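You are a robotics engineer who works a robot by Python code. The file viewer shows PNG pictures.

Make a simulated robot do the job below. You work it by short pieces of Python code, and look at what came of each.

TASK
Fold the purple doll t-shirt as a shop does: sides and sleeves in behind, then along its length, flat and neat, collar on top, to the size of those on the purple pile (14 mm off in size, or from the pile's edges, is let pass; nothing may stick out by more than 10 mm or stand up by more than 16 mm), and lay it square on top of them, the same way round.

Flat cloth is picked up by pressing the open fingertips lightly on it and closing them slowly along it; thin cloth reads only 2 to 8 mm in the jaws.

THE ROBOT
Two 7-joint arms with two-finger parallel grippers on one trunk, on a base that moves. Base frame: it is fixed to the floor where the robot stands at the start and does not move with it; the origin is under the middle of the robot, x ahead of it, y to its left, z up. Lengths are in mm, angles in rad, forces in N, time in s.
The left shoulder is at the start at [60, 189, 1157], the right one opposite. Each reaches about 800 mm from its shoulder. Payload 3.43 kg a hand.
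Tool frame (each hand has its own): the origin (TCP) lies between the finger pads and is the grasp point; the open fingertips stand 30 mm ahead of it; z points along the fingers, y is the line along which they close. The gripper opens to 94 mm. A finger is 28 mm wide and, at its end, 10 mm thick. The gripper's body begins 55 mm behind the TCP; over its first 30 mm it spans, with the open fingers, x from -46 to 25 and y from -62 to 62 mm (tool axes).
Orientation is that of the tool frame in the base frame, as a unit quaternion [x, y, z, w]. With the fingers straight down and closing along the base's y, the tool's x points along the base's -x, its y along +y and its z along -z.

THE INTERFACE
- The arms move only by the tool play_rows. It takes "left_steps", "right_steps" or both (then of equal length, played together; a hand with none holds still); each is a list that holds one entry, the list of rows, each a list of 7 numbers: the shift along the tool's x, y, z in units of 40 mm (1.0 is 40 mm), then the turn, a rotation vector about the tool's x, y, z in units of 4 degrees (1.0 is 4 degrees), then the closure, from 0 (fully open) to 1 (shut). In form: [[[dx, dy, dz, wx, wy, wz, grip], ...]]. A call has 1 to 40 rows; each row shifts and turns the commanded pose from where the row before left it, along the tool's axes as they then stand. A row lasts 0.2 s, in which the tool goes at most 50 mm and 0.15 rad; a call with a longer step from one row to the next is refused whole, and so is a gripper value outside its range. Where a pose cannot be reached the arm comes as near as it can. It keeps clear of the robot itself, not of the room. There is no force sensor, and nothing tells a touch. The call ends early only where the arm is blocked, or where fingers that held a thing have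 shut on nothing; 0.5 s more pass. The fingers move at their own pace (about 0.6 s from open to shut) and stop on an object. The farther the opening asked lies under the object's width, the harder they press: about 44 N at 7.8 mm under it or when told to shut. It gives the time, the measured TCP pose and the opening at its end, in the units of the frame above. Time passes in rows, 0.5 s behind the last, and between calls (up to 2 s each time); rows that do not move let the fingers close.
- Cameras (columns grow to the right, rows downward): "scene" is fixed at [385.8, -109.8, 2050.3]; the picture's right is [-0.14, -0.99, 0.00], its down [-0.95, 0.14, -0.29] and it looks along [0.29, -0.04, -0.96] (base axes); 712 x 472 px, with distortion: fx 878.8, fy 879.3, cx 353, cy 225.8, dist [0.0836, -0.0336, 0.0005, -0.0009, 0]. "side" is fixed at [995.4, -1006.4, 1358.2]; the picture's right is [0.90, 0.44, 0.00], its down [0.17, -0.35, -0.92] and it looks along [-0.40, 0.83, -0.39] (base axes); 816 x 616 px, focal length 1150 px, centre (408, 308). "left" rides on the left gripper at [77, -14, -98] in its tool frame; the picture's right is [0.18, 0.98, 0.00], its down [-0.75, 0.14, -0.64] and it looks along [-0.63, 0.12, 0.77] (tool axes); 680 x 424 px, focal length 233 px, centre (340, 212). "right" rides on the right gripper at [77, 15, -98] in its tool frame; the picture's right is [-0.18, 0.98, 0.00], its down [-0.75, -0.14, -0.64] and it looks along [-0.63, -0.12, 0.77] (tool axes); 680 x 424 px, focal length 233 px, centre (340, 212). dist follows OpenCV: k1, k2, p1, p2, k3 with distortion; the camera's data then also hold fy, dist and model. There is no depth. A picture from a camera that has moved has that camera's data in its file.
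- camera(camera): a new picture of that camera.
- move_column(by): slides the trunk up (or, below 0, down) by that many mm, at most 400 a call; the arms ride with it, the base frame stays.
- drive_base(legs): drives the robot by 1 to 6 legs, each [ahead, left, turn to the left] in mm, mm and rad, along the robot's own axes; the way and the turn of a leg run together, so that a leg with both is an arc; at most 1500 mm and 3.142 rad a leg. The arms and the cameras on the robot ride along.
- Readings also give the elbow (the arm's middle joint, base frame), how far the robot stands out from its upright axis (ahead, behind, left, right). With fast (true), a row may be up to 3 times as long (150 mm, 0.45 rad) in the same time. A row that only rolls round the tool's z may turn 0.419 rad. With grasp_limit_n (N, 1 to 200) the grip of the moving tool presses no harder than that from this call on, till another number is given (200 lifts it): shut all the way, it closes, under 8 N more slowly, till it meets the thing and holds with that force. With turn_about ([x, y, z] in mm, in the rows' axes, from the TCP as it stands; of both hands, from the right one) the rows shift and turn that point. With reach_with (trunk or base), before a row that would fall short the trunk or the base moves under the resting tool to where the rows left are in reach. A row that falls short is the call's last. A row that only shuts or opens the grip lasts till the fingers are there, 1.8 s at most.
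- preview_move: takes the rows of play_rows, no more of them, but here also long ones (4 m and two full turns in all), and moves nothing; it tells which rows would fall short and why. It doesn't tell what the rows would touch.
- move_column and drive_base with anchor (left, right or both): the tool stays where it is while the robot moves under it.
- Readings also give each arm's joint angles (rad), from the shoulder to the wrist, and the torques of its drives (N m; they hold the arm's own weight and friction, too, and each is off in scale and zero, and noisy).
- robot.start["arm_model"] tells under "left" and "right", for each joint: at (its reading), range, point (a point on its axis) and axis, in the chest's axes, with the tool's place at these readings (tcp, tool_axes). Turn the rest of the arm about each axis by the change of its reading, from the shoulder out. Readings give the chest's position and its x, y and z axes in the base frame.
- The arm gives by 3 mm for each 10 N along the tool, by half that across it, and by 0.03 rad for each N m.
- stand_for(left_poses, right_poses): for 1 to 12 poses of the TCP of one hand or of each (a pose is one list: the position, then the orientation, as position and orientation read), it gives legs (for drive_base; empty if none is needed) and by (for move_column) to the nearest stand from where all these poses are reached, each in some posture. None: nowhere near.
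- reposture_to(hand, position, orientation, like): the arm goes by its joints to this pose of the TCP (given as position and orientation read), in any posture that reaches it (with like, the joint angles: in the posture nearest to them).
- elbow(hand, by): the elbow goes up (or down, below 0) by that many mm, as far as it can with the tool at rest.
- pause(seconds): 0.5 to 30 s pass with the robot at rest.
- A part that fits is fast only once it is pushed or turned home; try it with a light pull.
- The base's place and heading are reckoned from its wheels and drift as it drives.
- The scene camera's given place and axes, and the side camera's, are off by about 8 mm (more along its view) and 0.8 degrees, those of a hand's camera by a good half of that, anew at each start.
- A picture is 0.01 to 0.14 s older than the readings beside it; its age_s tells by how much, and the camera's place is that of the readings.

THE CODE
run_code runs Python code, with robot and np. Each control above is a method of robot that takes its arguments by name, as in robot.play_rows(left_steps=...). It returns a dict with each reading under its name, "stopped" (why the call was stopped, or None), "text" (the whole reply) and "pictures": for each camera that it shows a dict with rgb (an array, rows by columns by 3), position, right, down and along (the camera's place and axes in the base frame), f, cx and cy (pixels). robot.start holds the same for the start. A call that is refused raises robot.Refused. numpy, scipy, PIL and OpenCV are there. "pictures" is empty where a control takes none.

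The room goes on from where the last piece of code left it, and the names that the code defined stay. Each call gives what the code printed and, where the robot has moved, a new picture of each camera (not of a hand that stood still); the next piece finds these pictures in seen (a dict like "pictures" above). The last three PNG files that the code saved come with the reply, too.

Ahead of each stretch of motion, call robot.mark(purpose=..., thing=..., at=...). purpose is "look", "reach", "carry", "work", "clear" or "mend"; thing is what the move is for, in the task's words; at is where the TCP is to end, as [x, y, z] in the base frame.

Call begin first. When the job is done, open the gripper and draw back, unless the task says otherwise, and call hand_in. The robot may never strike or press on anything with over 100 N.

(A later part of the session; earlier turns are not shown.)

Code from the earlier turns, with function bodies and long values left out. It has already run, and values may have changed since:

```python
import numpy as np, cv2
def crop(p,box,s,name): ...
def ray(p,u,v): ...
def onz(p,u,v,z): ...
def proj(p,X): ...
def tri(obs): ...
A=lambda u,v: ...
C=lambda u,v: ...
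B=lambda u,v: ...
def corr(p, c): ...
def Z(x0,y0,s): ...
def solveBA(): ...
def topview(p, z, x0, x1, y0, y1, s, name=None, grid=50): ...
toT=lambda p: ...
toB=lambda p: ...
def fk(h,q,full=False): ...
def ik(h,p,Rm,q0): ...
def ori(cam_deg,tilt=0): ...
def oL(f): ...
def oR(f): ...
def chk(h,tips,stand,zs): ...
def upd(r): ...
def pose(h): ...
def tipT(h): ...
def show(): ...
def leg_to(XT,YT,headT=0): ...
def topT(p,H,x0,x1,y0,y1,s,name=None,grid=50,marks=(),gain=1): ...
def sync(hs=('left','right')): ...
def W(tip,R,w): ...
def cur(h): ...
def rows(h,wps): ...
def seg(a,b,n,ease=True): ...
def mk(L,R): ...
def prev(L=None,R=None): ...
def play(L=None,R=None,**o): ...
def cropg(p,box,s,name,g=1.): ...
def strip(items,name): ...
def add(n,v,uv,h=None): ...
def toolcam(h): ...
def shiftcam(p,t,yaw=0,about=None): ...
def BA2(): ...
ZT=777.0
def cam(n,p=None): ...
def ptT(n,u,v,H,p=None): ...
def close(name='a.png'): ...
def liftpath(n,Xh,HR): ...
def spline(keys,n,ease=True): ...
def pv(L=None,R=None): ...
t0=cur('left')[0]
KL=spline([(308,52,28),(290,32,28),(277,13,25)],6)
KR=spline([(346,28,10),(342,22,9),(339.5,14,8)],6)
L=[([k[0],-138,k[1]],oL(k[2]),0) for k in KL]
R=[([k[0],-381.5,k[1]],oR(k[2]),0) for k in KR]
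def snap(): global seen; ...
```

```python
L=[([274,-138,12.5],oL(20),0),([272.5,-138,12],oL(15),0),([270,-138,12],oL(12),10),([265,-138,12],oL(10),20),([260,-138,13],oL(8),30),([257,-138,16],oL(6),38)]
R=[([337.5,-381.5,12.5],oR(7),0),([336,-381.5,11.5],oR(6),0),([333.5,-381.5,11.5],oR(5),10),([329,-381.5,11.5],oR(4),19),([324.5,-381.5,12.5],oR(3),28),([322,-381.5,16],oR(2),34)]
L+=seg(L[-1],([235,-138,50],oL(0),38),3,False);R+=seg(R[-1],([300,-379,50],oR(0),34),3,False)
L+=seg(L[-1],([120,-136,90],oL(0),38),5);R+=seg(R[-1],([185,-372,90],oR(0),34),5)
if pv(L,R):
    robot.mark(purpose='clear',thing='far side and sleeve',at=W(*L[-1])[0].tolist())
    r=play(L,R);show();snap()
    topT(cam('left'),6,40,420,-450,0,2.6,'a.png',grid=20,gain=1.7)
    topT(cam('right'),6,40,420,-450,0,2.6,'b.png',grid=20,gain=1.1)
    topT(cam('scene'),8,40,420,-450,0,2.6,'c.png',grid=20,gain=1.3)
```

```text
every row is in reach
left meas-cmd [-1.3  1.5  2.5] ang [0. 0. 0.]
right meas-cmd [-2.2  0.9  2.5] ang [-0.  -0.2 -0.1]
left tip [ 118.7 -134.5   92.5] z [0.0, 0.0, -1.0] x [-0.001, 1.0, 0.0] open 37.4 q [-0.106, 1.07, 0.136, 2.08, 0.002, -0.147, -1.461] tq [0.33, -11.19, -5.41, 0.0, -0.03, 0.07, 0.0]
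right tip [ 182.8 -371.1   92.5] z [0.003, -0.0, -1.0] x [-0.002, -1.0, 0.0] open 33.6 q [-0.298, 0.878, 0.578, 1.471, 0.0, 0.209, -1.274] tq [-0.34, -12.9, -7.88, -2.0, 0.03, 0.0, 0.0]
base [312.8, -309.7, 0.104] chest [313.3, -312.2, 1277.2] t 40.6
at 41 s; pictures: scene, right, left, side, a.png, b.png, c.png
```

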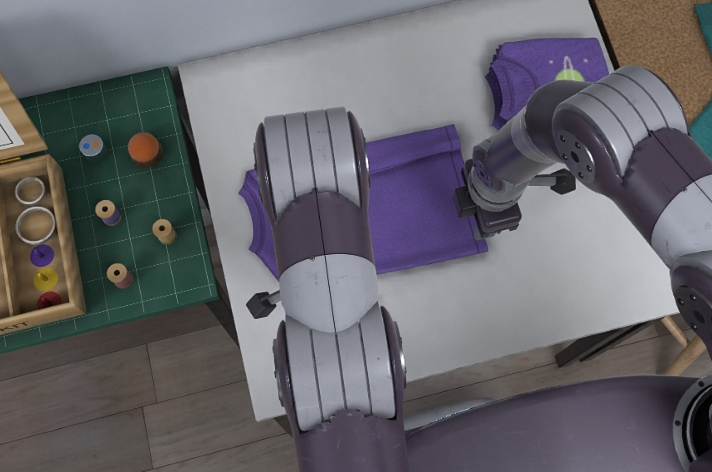

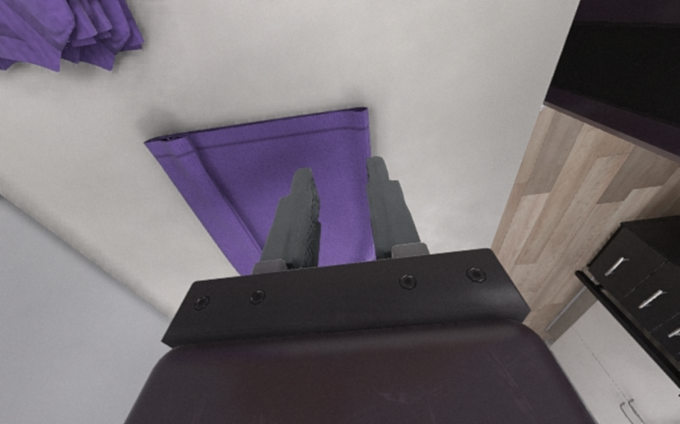

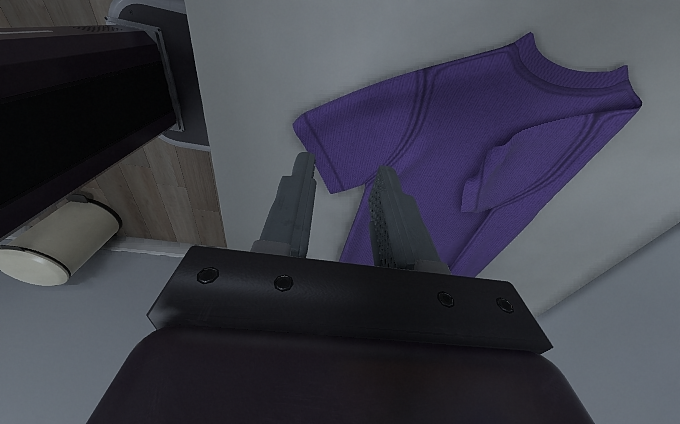

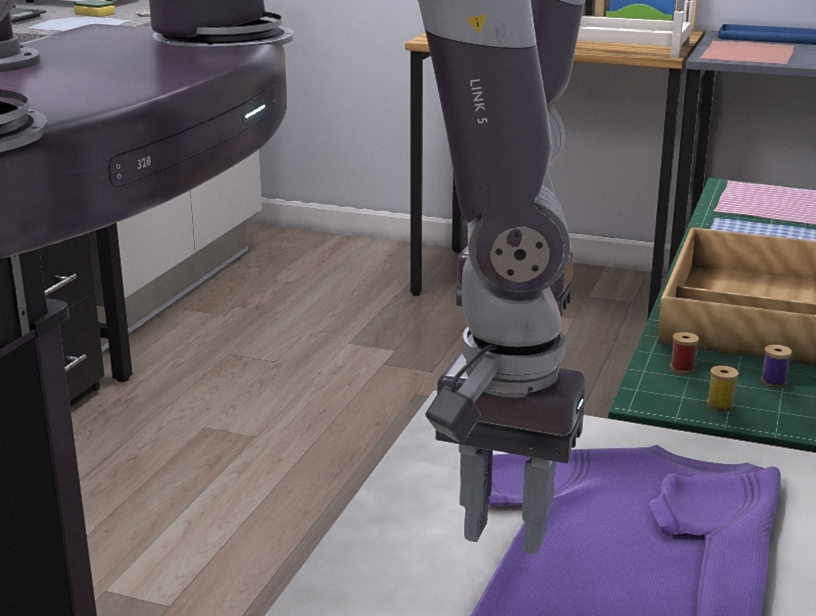

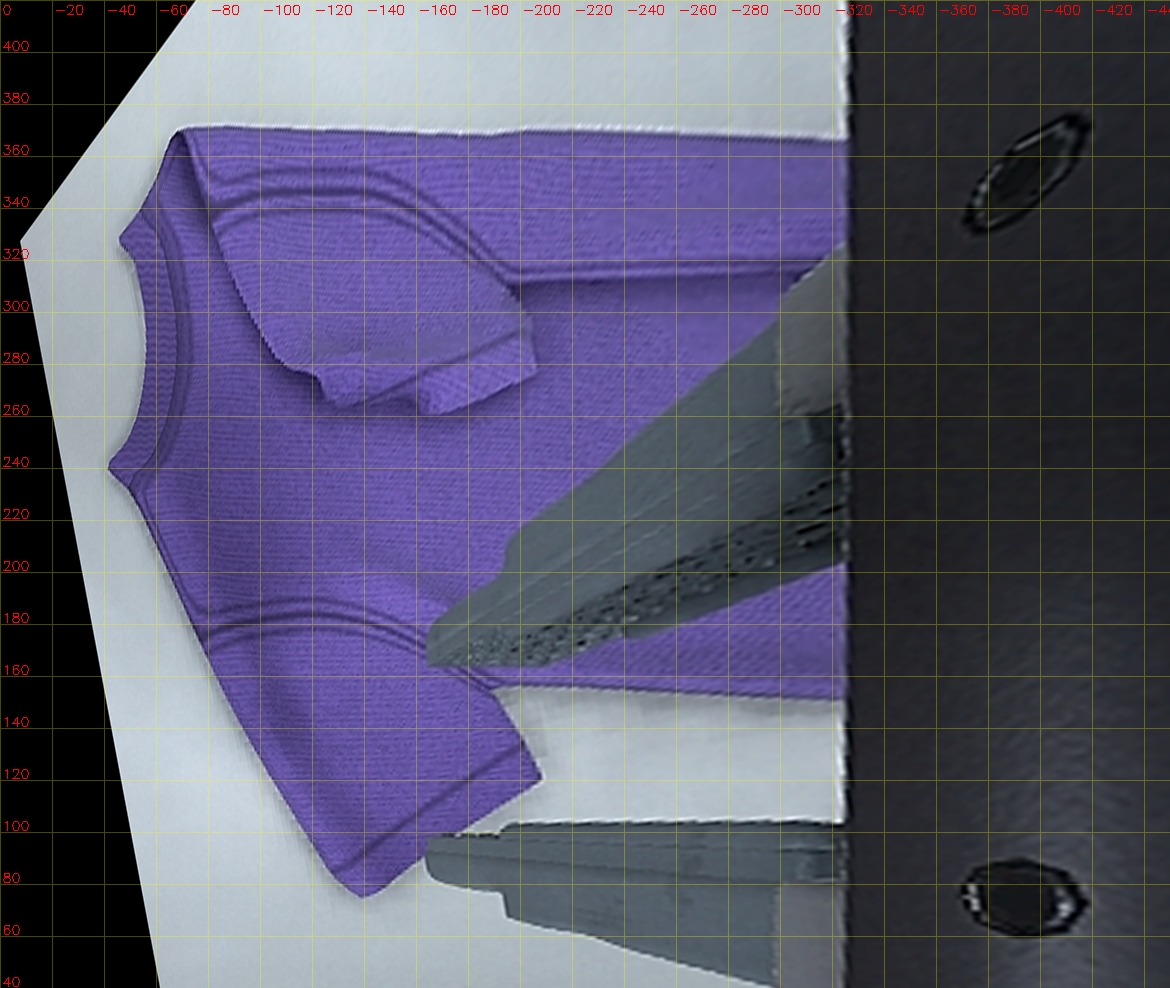

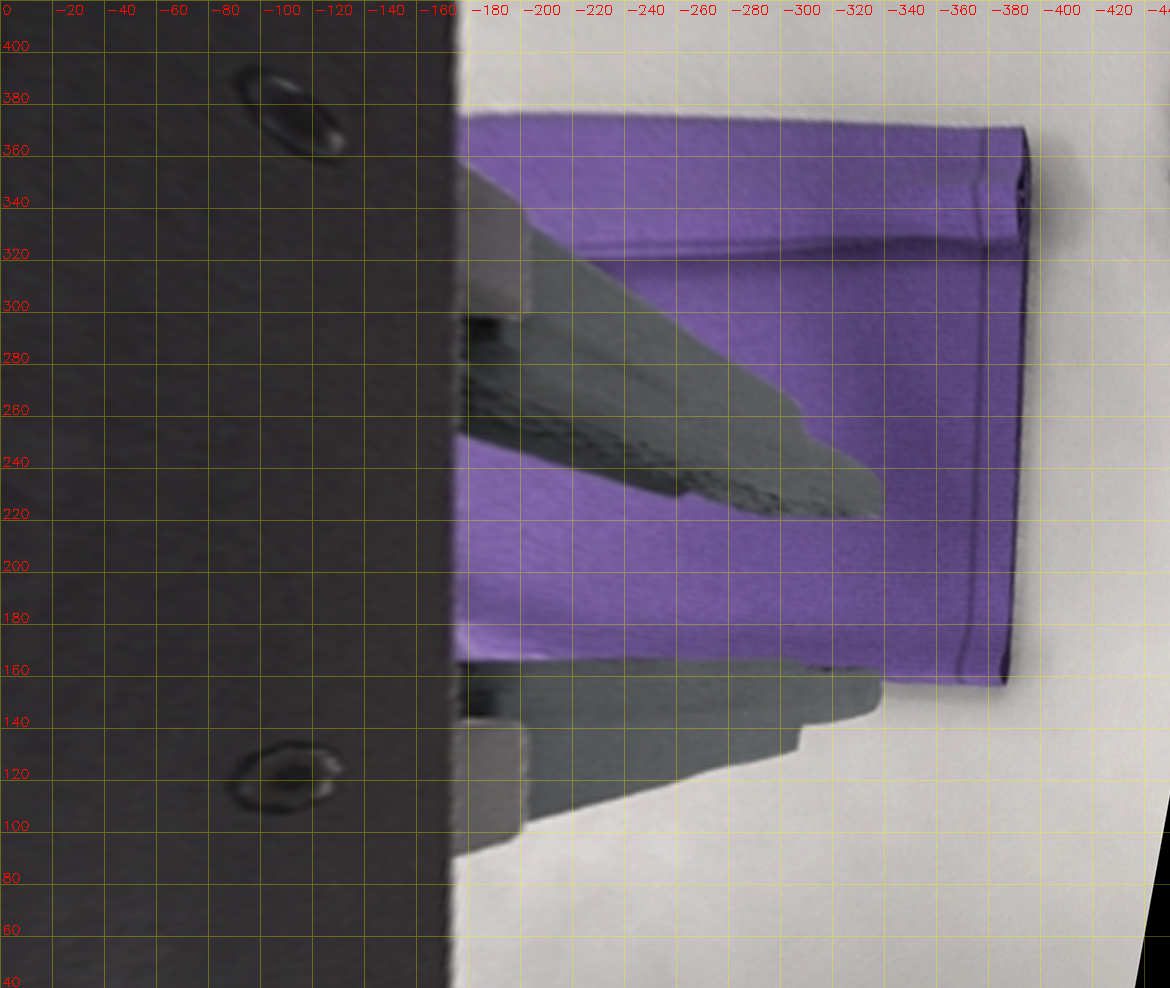

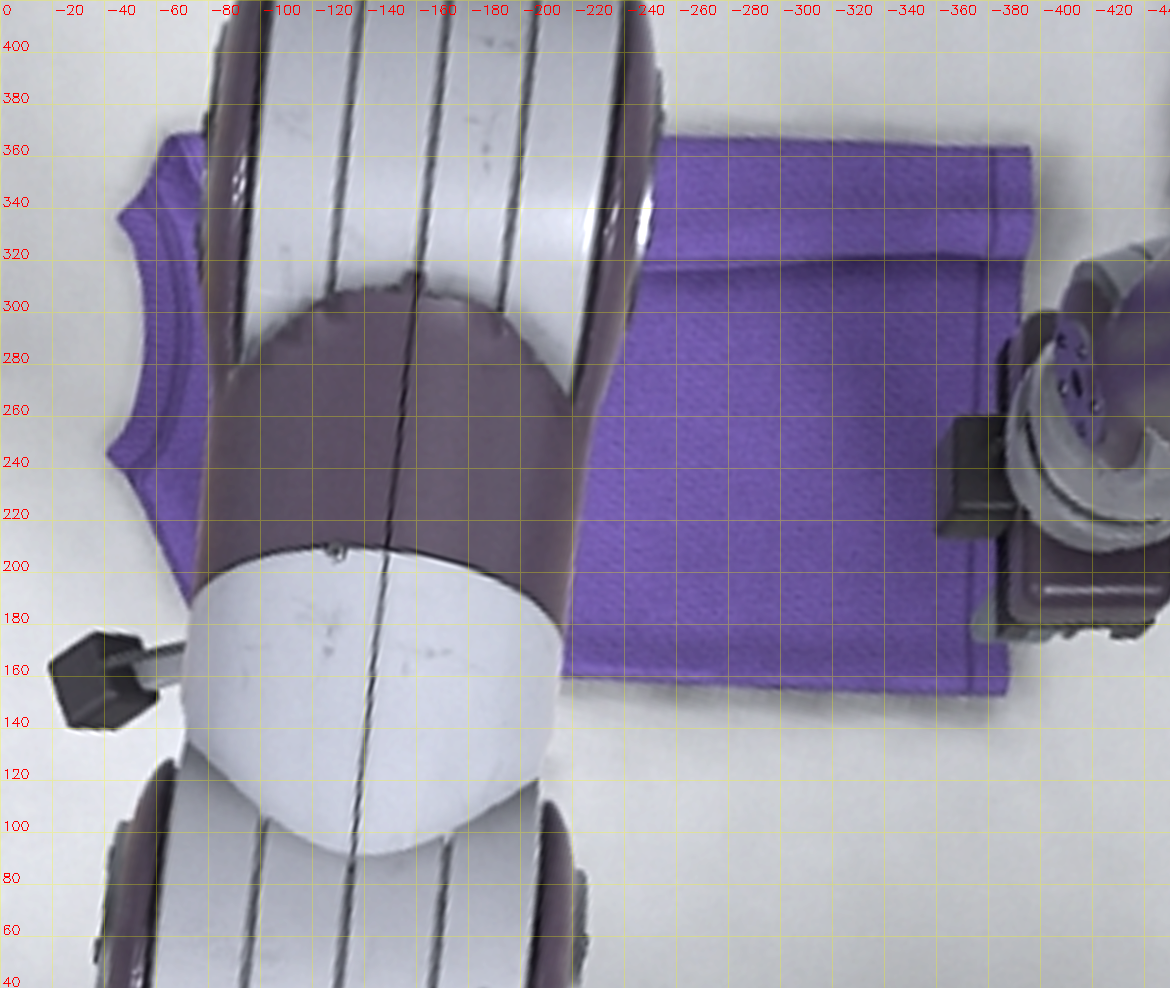

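```python
P4=dict(seen)
cropg(seen['side'],(620,430,800,560),7,'a.png',.8)
cropg(seen['left'],(440,90,640,230),6,'b.png',.55)
strip([(seen['right'],(135,110,225,180),7,.7),(seen['right'],(310,90,400,160),7,.7)],'c.png')
```

```text
at 41 s; pictures: a.png, b.png, c.png
```

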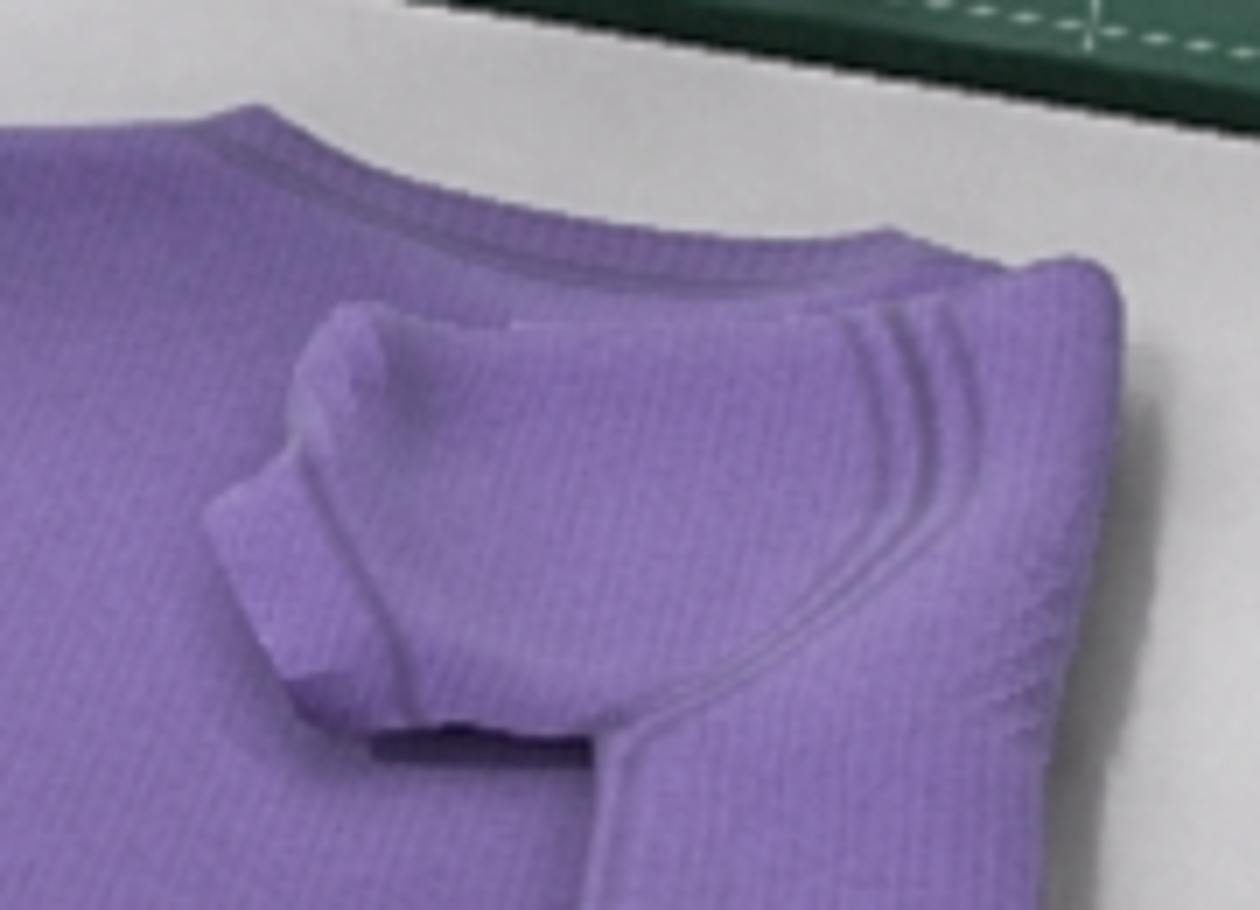

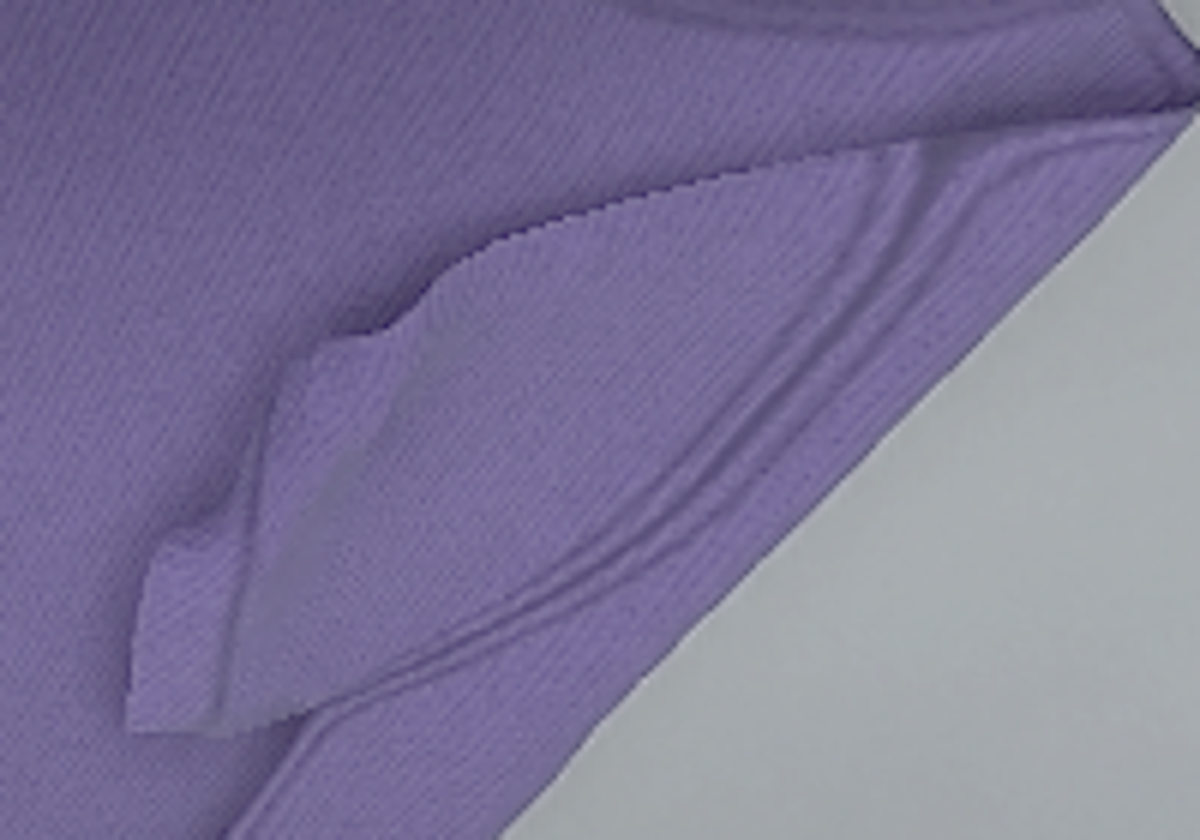

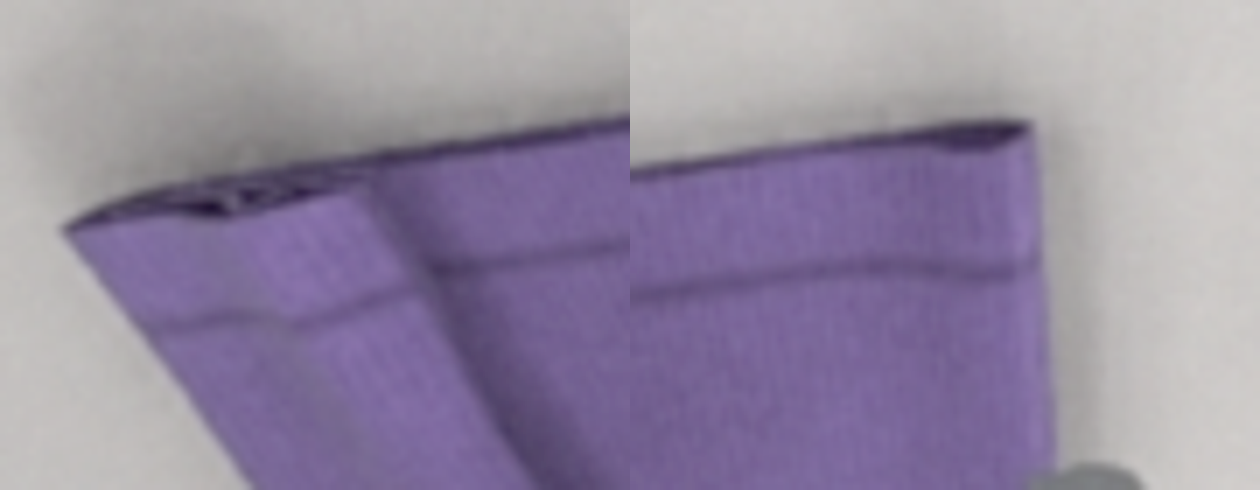

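```python
robot.mark(purpose='reach',thing="t-shirt's near sleeve and hem corner",at=toB([103,-140,ZT+34]).tolist())
a=([103.5,-141,12],oL(0),31);b=([177.5,-372,13],oR(0),29.5)
L=seg(cur('left'),a,4,False)+seg(a,([103.5,-141,0],oL(0),31),3,False)
R=seg(cur('right'),b,4,False)+seg(b,([177.5,-372,0.5],oR(0),29.5),3,False)
r=play(L,R);show();close()
```

```text
left meas-cmd [-1.6  1.6  4.8] ang [-0.2  0.   0. ]
right meas-cmd [-0.6  1.6  5.1] ang [ 0.1 -0.4 -0.3]
left tip [ 101.9 -139.4    4.8] z [-0.0, -0.003, -1.0] x [-0.001, 1.0, -0.003] open 30.4 q [-0.127, 1.33, 0.195, 1.869, -0.01, -0.255, -1.428] tq [0.45, -10.62, -3.9, 0.35, 0.01, -0.24, -0.01]
right tip [ 177.1 -370.4    5.6] z [0.007, 0.001, -1.0] x [-0.005, -1.0, -0.001] open 27.3 q [-0.304, 1.157, 0.578, 1.264, -0.017, 0.134, -1.25] tq [-0.37, -10.7, -4.93, -0.54, -0.11, -0.09, 0.06]
base [312.8, -309.7, 0.104] chest [312.2, -312.3, 1277.1] t 42.9
at 43 s; pictures: scene, right, left, side, a.png
```

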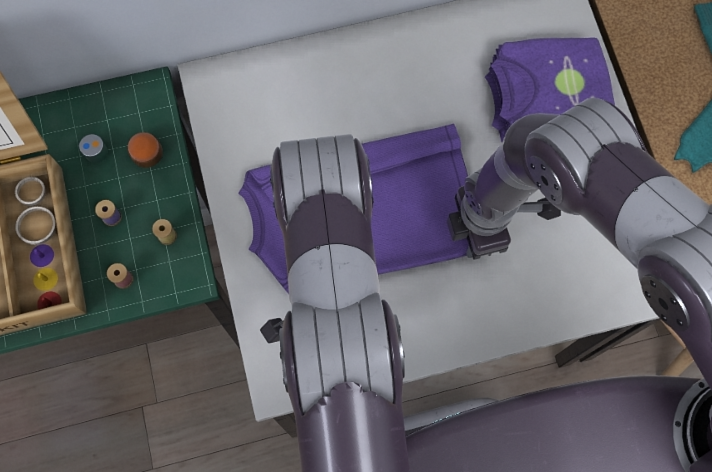

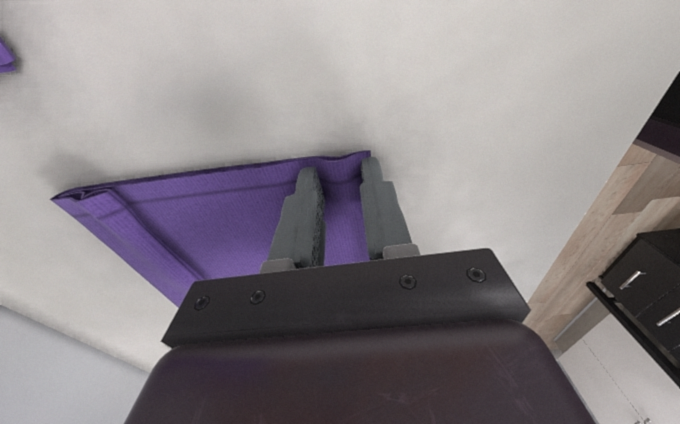

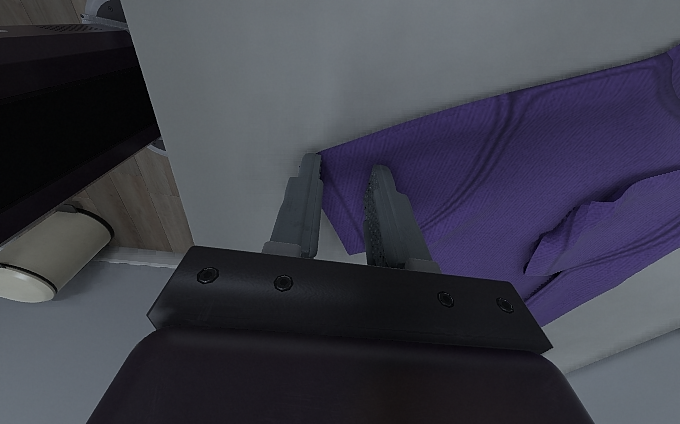

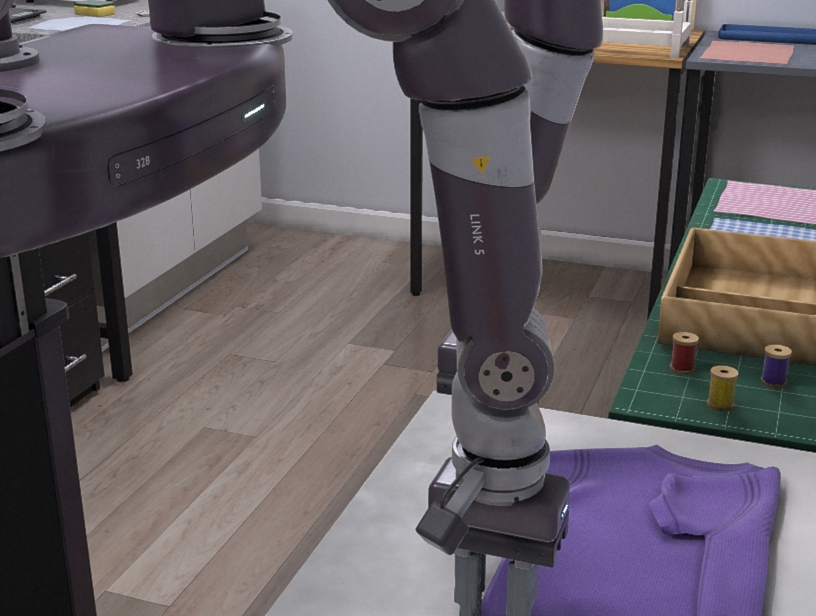

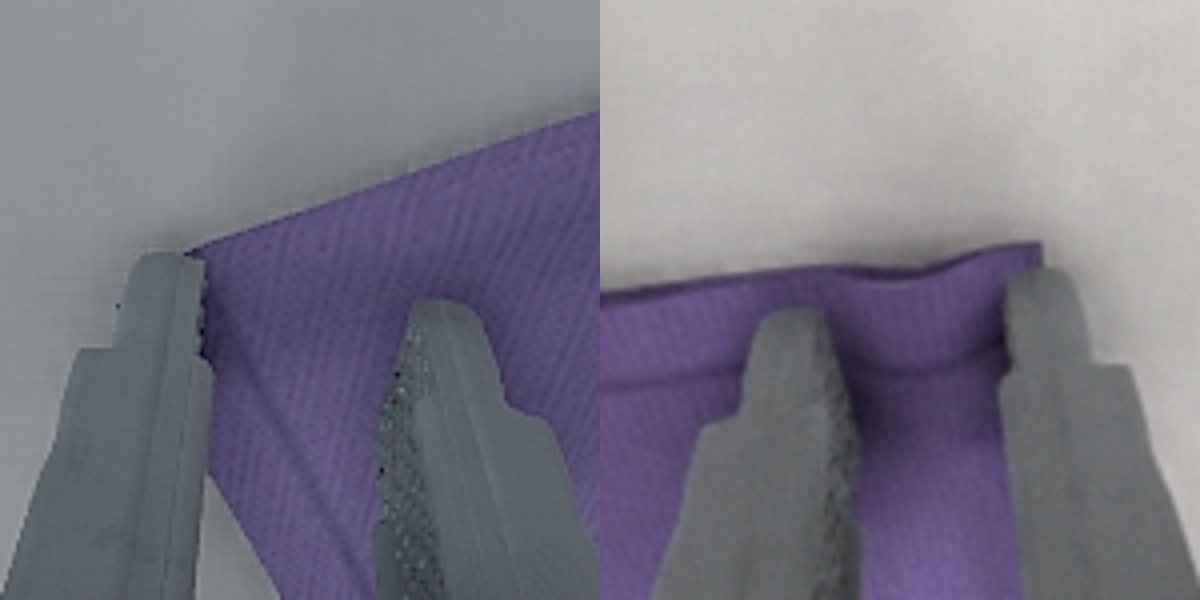

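```python
wl=[26,21,16,12,6,0,0];wr=[24,20,16,12,6,0,0]
L=[([103.5+(30.4-max(w,3.2))/2,-141,1],oL(0),w) for w in wl];R=[([177.5+(27.3-max(w,4.5))/2,-372,1.2],oR(0),w) for w in wr]
r=play(L,R);show();close()
```

```text
left meas-cmd [-1.6  2.1  3.6] ang [-0.3 -0.1  0. ]
right meas-cmd [-1.8  1.6  4.3] ang [ 0.2 -0.  -0.1]
left tip [ 115.6 -139.1    4.6] z [0.003, -0.006, -1.0] x [-0.001, 1.0, -0.006] open 1.8 q [-0.119, 1.335, 0.178, 1.836, -0.021, -0.211, -1.428] tq [0.25, -11.04, -4.95, -0.24, 0.01, -0.37, -0.01]
right tip [ 187.1 -370.3    5.5] z [0.0, 0.003, -1.0] x [-0.002, -1.0, -0.003] open 3.1 q [-0.295, 1.18, 0.552, 1.23, 0.007, 0.178, -1.285] tq [-0.44, -12.15, -6.32, -1.71, -0.02, -0.57, -0.01]
base [312.8, -309.7, 0.104] chest [312.1, -312.3, 1277.0] t 44.5
at 45 s; pictures: scene, right, left, side, a.png
```

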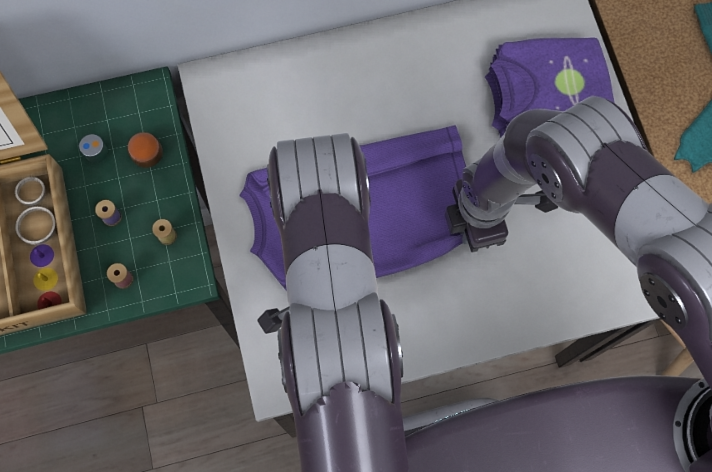

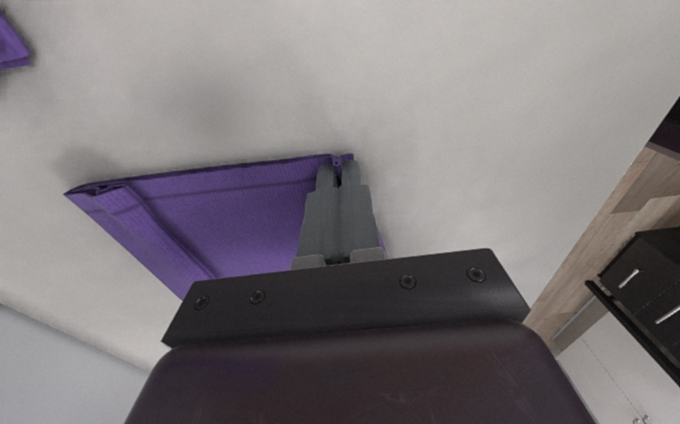

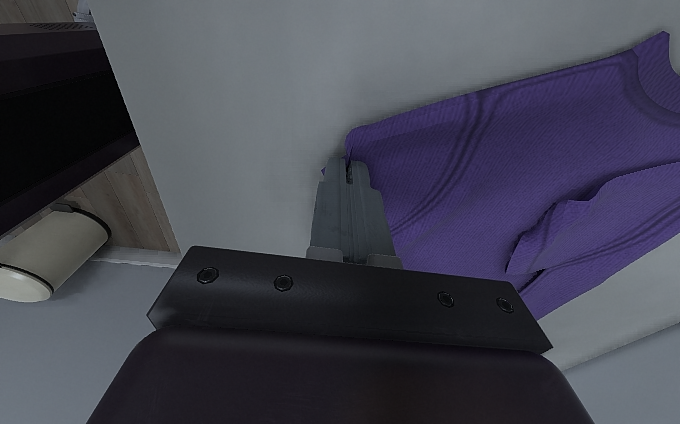

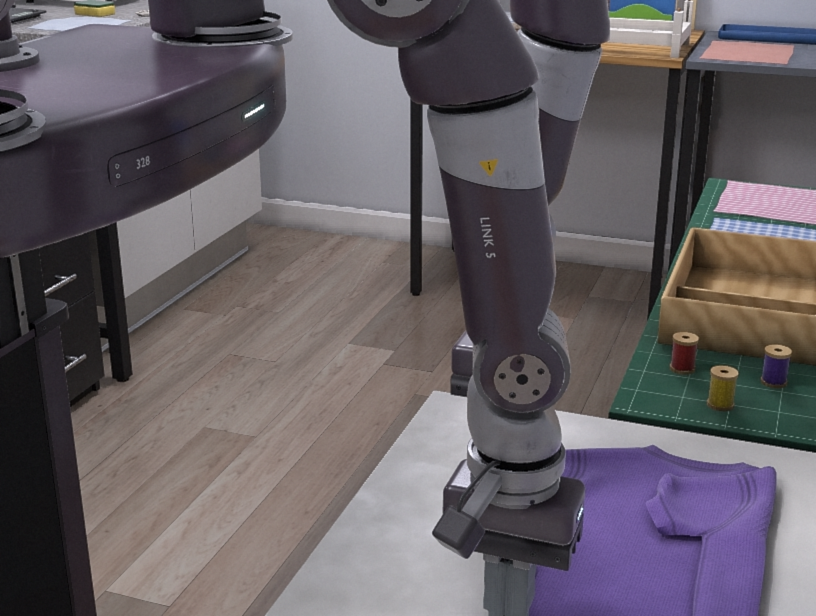

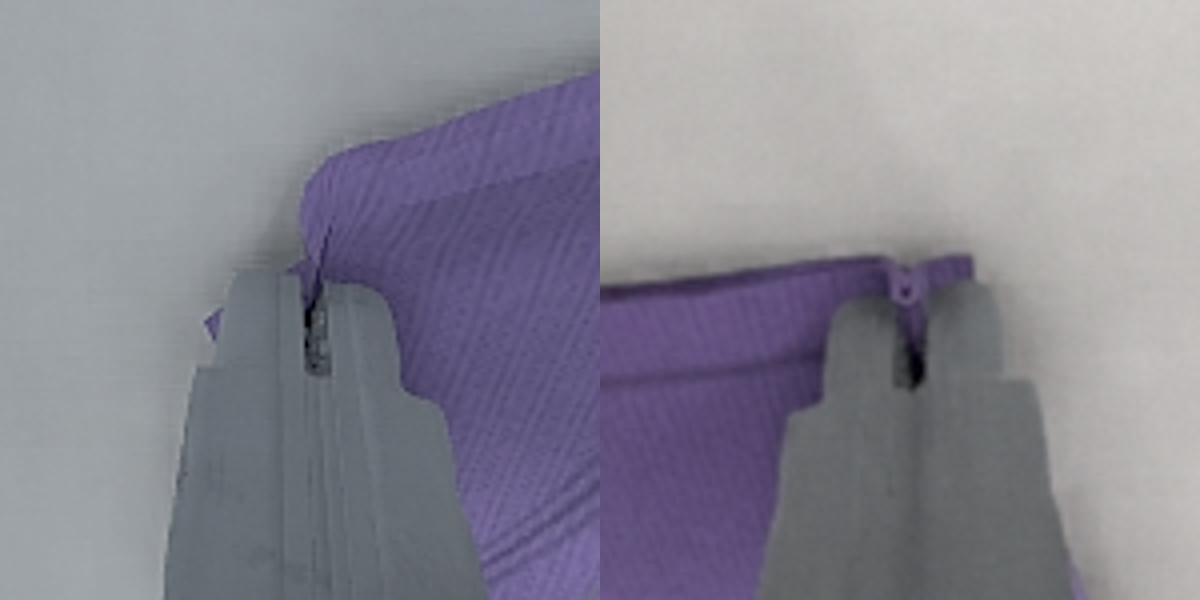

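```python
ims=[robot.camera(camera='right')['pictures']['right'] for _ in range(4)]
def avg(ims):
    p=dict(ims[0]);p['rgb']=np.mean([i['rgb'] for i in ims],0).astype(np.uint8);return p
pr_=avg(ims);pl_=avg([robot.camera(camera='left')['pictures']['left'] for _ in range(4)])
cropg(pr_,(290,140,370,200),14,'a.png',.7)
cropg(pl_,(310,100,430,200),10,'b.png',.5)
topT(cam('scene'),8,100,420,-450,0,2.6,'c.png',grid=20,gain=1.3);
```

```text
at 45 s; pictures: a.png, b.png, c.png
```

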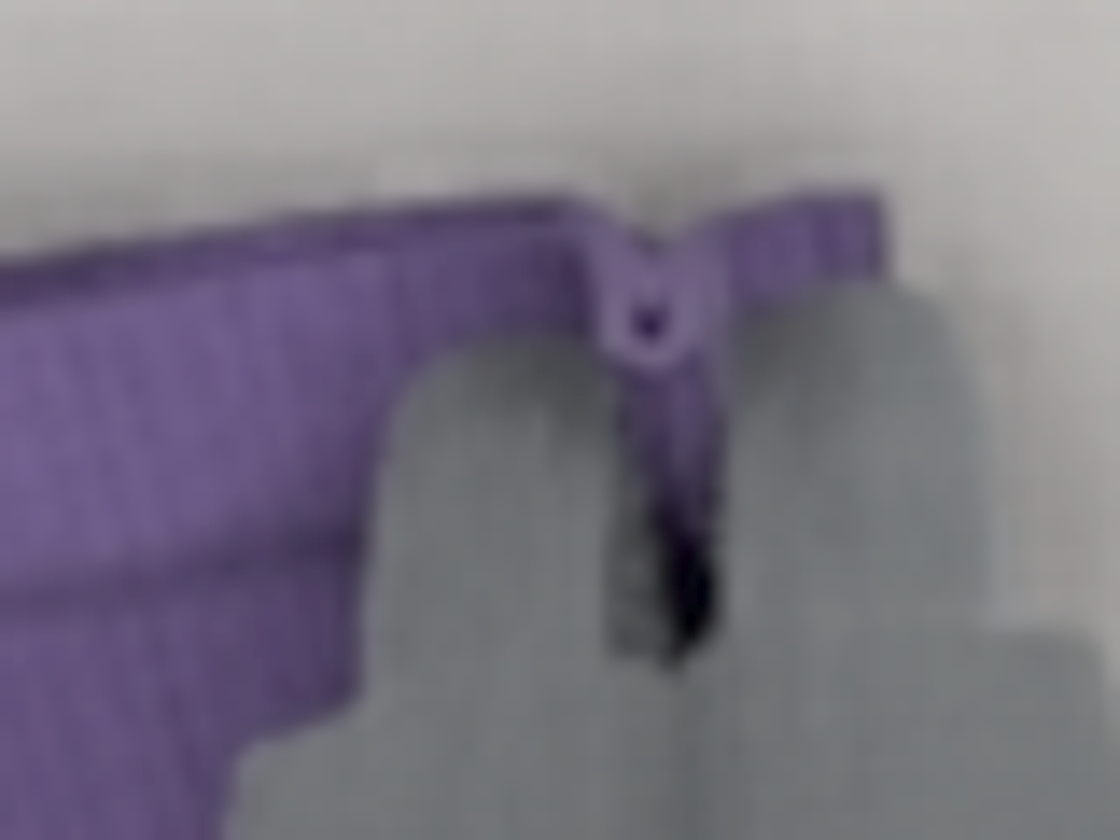

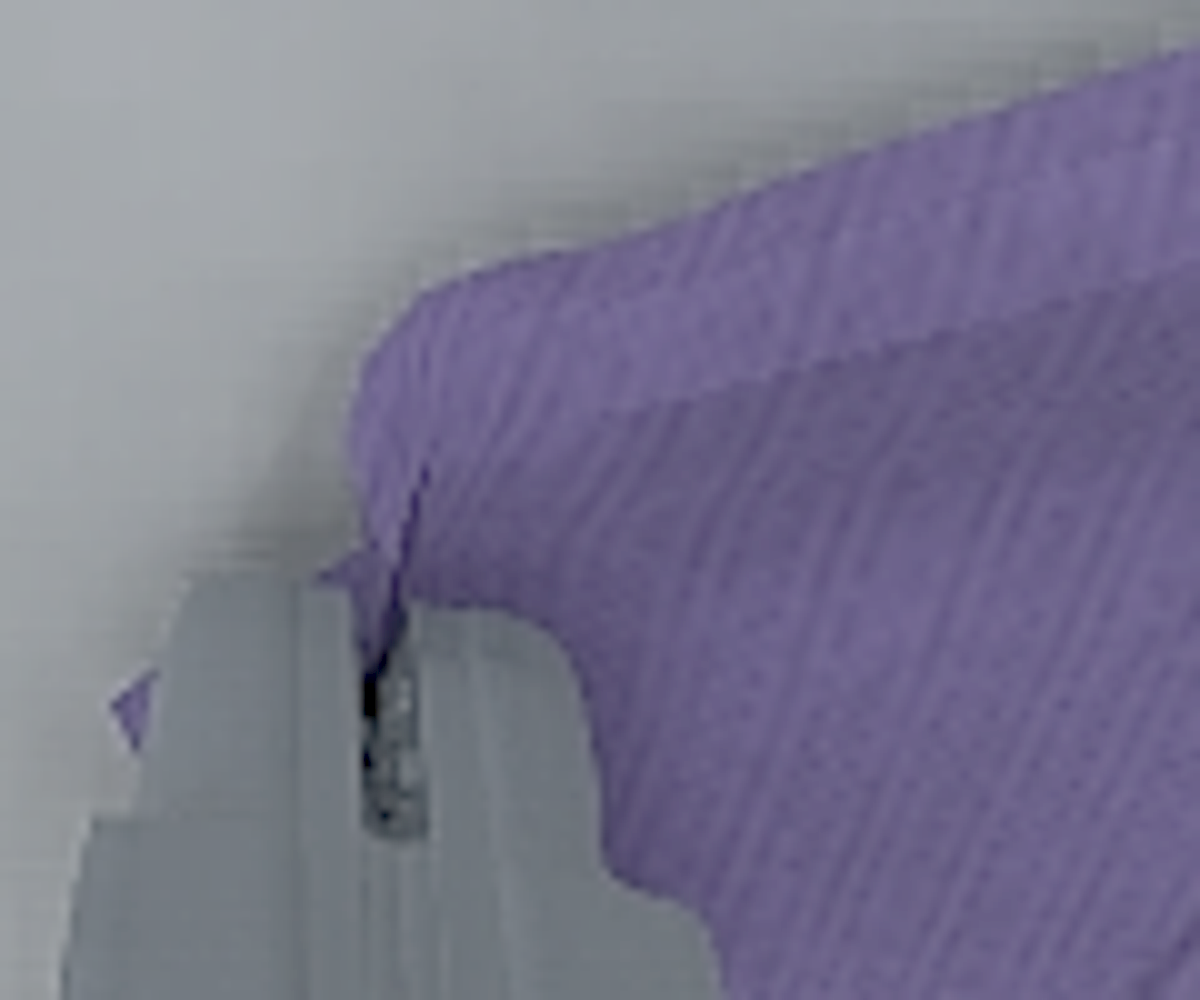

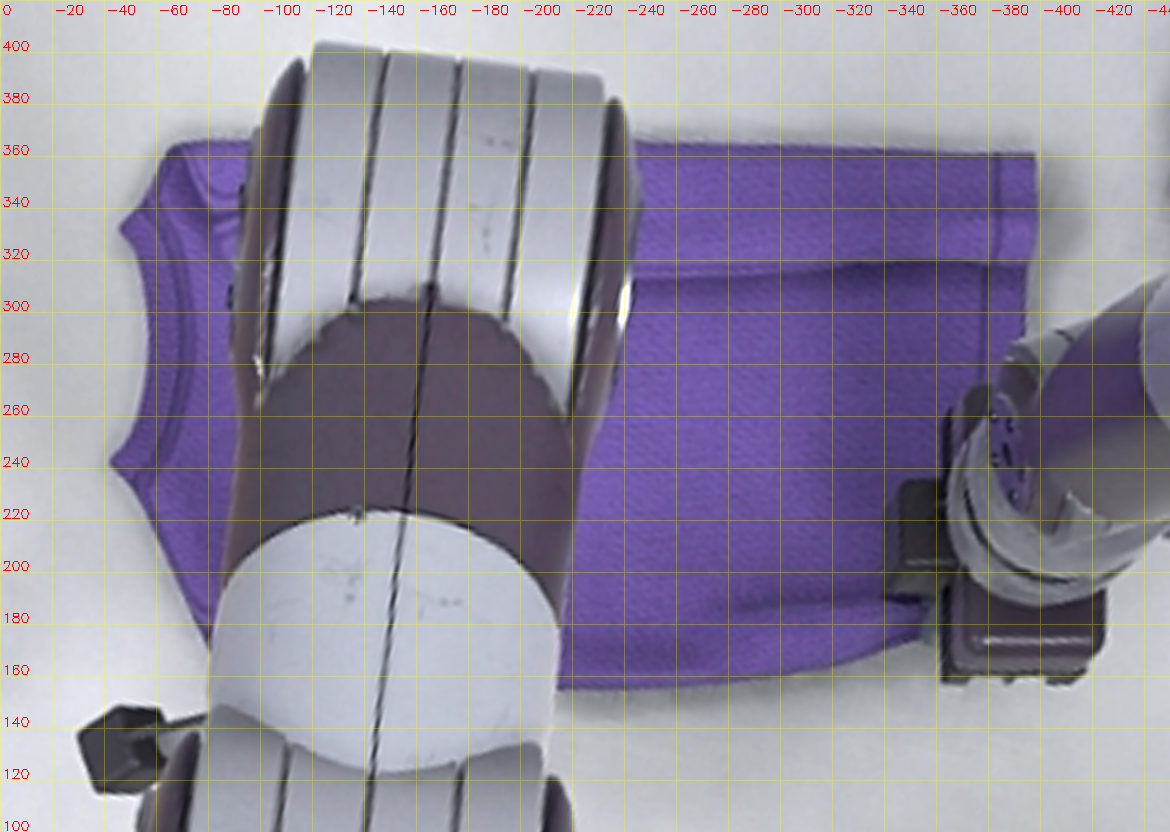

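```python
robot.mark(purpose='work',thing='fold the near side and sleeve in',at=toB([318,-141,ZT+52]).tolist())
def arc(x0,h0,x1,h1,apex,n,p=0.8):
    out=[]
    for i in range(1,n+1):
        t=i/n;t=0.6*t+0.4*(3*t*t-2*t**3);ph=np.pi*t
        c=0.5*(1-np.cos(ph));sx=0.55*c+0.45*t
        base=h0+(h1-h0)*sx
        out.append((x0+(x1-x0)*sx,base+(apex-(h0+h1)/2)*np.sin(ph)))
    return out
x0L,x0R=cur('left')[0][0],cur('right')[0][0]
aL=arc(x0L,2,314,26,88,18);aR=arc(x0R,2,257,17,36,18)
print(np.array(aL).T,np.array(aR).T)
L=[([x,-141,h],oL(0),0) for x,h in aL];R=[([x,-372-1.5*i/17,h],oR(0),0) for i,(x,h) in enumerate(aR)]
if pv(L,R):
    r=play(L,R);show();snap()
    topT(cam('scene'),10,140,420,-430,-20,3,'a.png',grid=20,gain=1.3)
    strip([(seen['left'],(180,20,500,260),2,.6),(seen['right'],(270,110,430,230),4,.7)],'b.png')
```

```text
[[120.7 125.9 133.  142.2 153.5 166.8 182.  198.4 215.6 232.7 249.1 264.3
  277.6 288.9 298.1 305.2 310.4 314. ]
 [ 11.   21.6  33.2  45.5  57.4  68.4  77.6  84.3  88.   88.5  85.8  80.3
   72.6  63.3  53.4  43.4  34.1  26. ]] [[190.2 192.  194.4 197.6 201.5 206.1 211.3 217.  222.9 228.9 234.6 239.8
  244.4 248.3 251.5 253.9 255.7 257. ]
 [  5.3   9.3  13.7  18.4  23.   27.4  31.2  34.1  36.   36.7  36.3  34.8
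   32.5  29.6  26.3  22.9  19.8  17. ]]
every row is in reach
left meas-cmd [-0.7  1.2  2.1] ang [-0.1 -0.1  0.2]
right meas-cmd [-1.9  1.3  2.4] ang [ 0.2 -0.  -0.1]
left tip [ 313.4 -139.8   28.1] z [0.001, -0.001, -1.0] x [-0.004, 1.0, -0.001] open 1.8 q [-0.073, 1.585, -0.119, 1.141, 0.002, 0.531, -1.494] tq [-0.1, -16.04, -7.97, -3.05, -0.06, -0.11, -0.04]
right tip [ 255.1 -372.1   19.4] z [0.0, 0.003, -1.0] x [-0.002, -1.0, -0.003] open 3.1 q [-0.248, 1.286, 0.407, 1.047, 0.003, 0.4, -1.328] tq [-0.84, -15.55, -7.91, -2.28, -0.1, -0.07, 0.04]
base [312.8, -309.7, 0.104] chest [314.8, -311.9, 1277.2] t 48.5
at 49 s; pictures: scene, right, left, side, a.png, b.png
```

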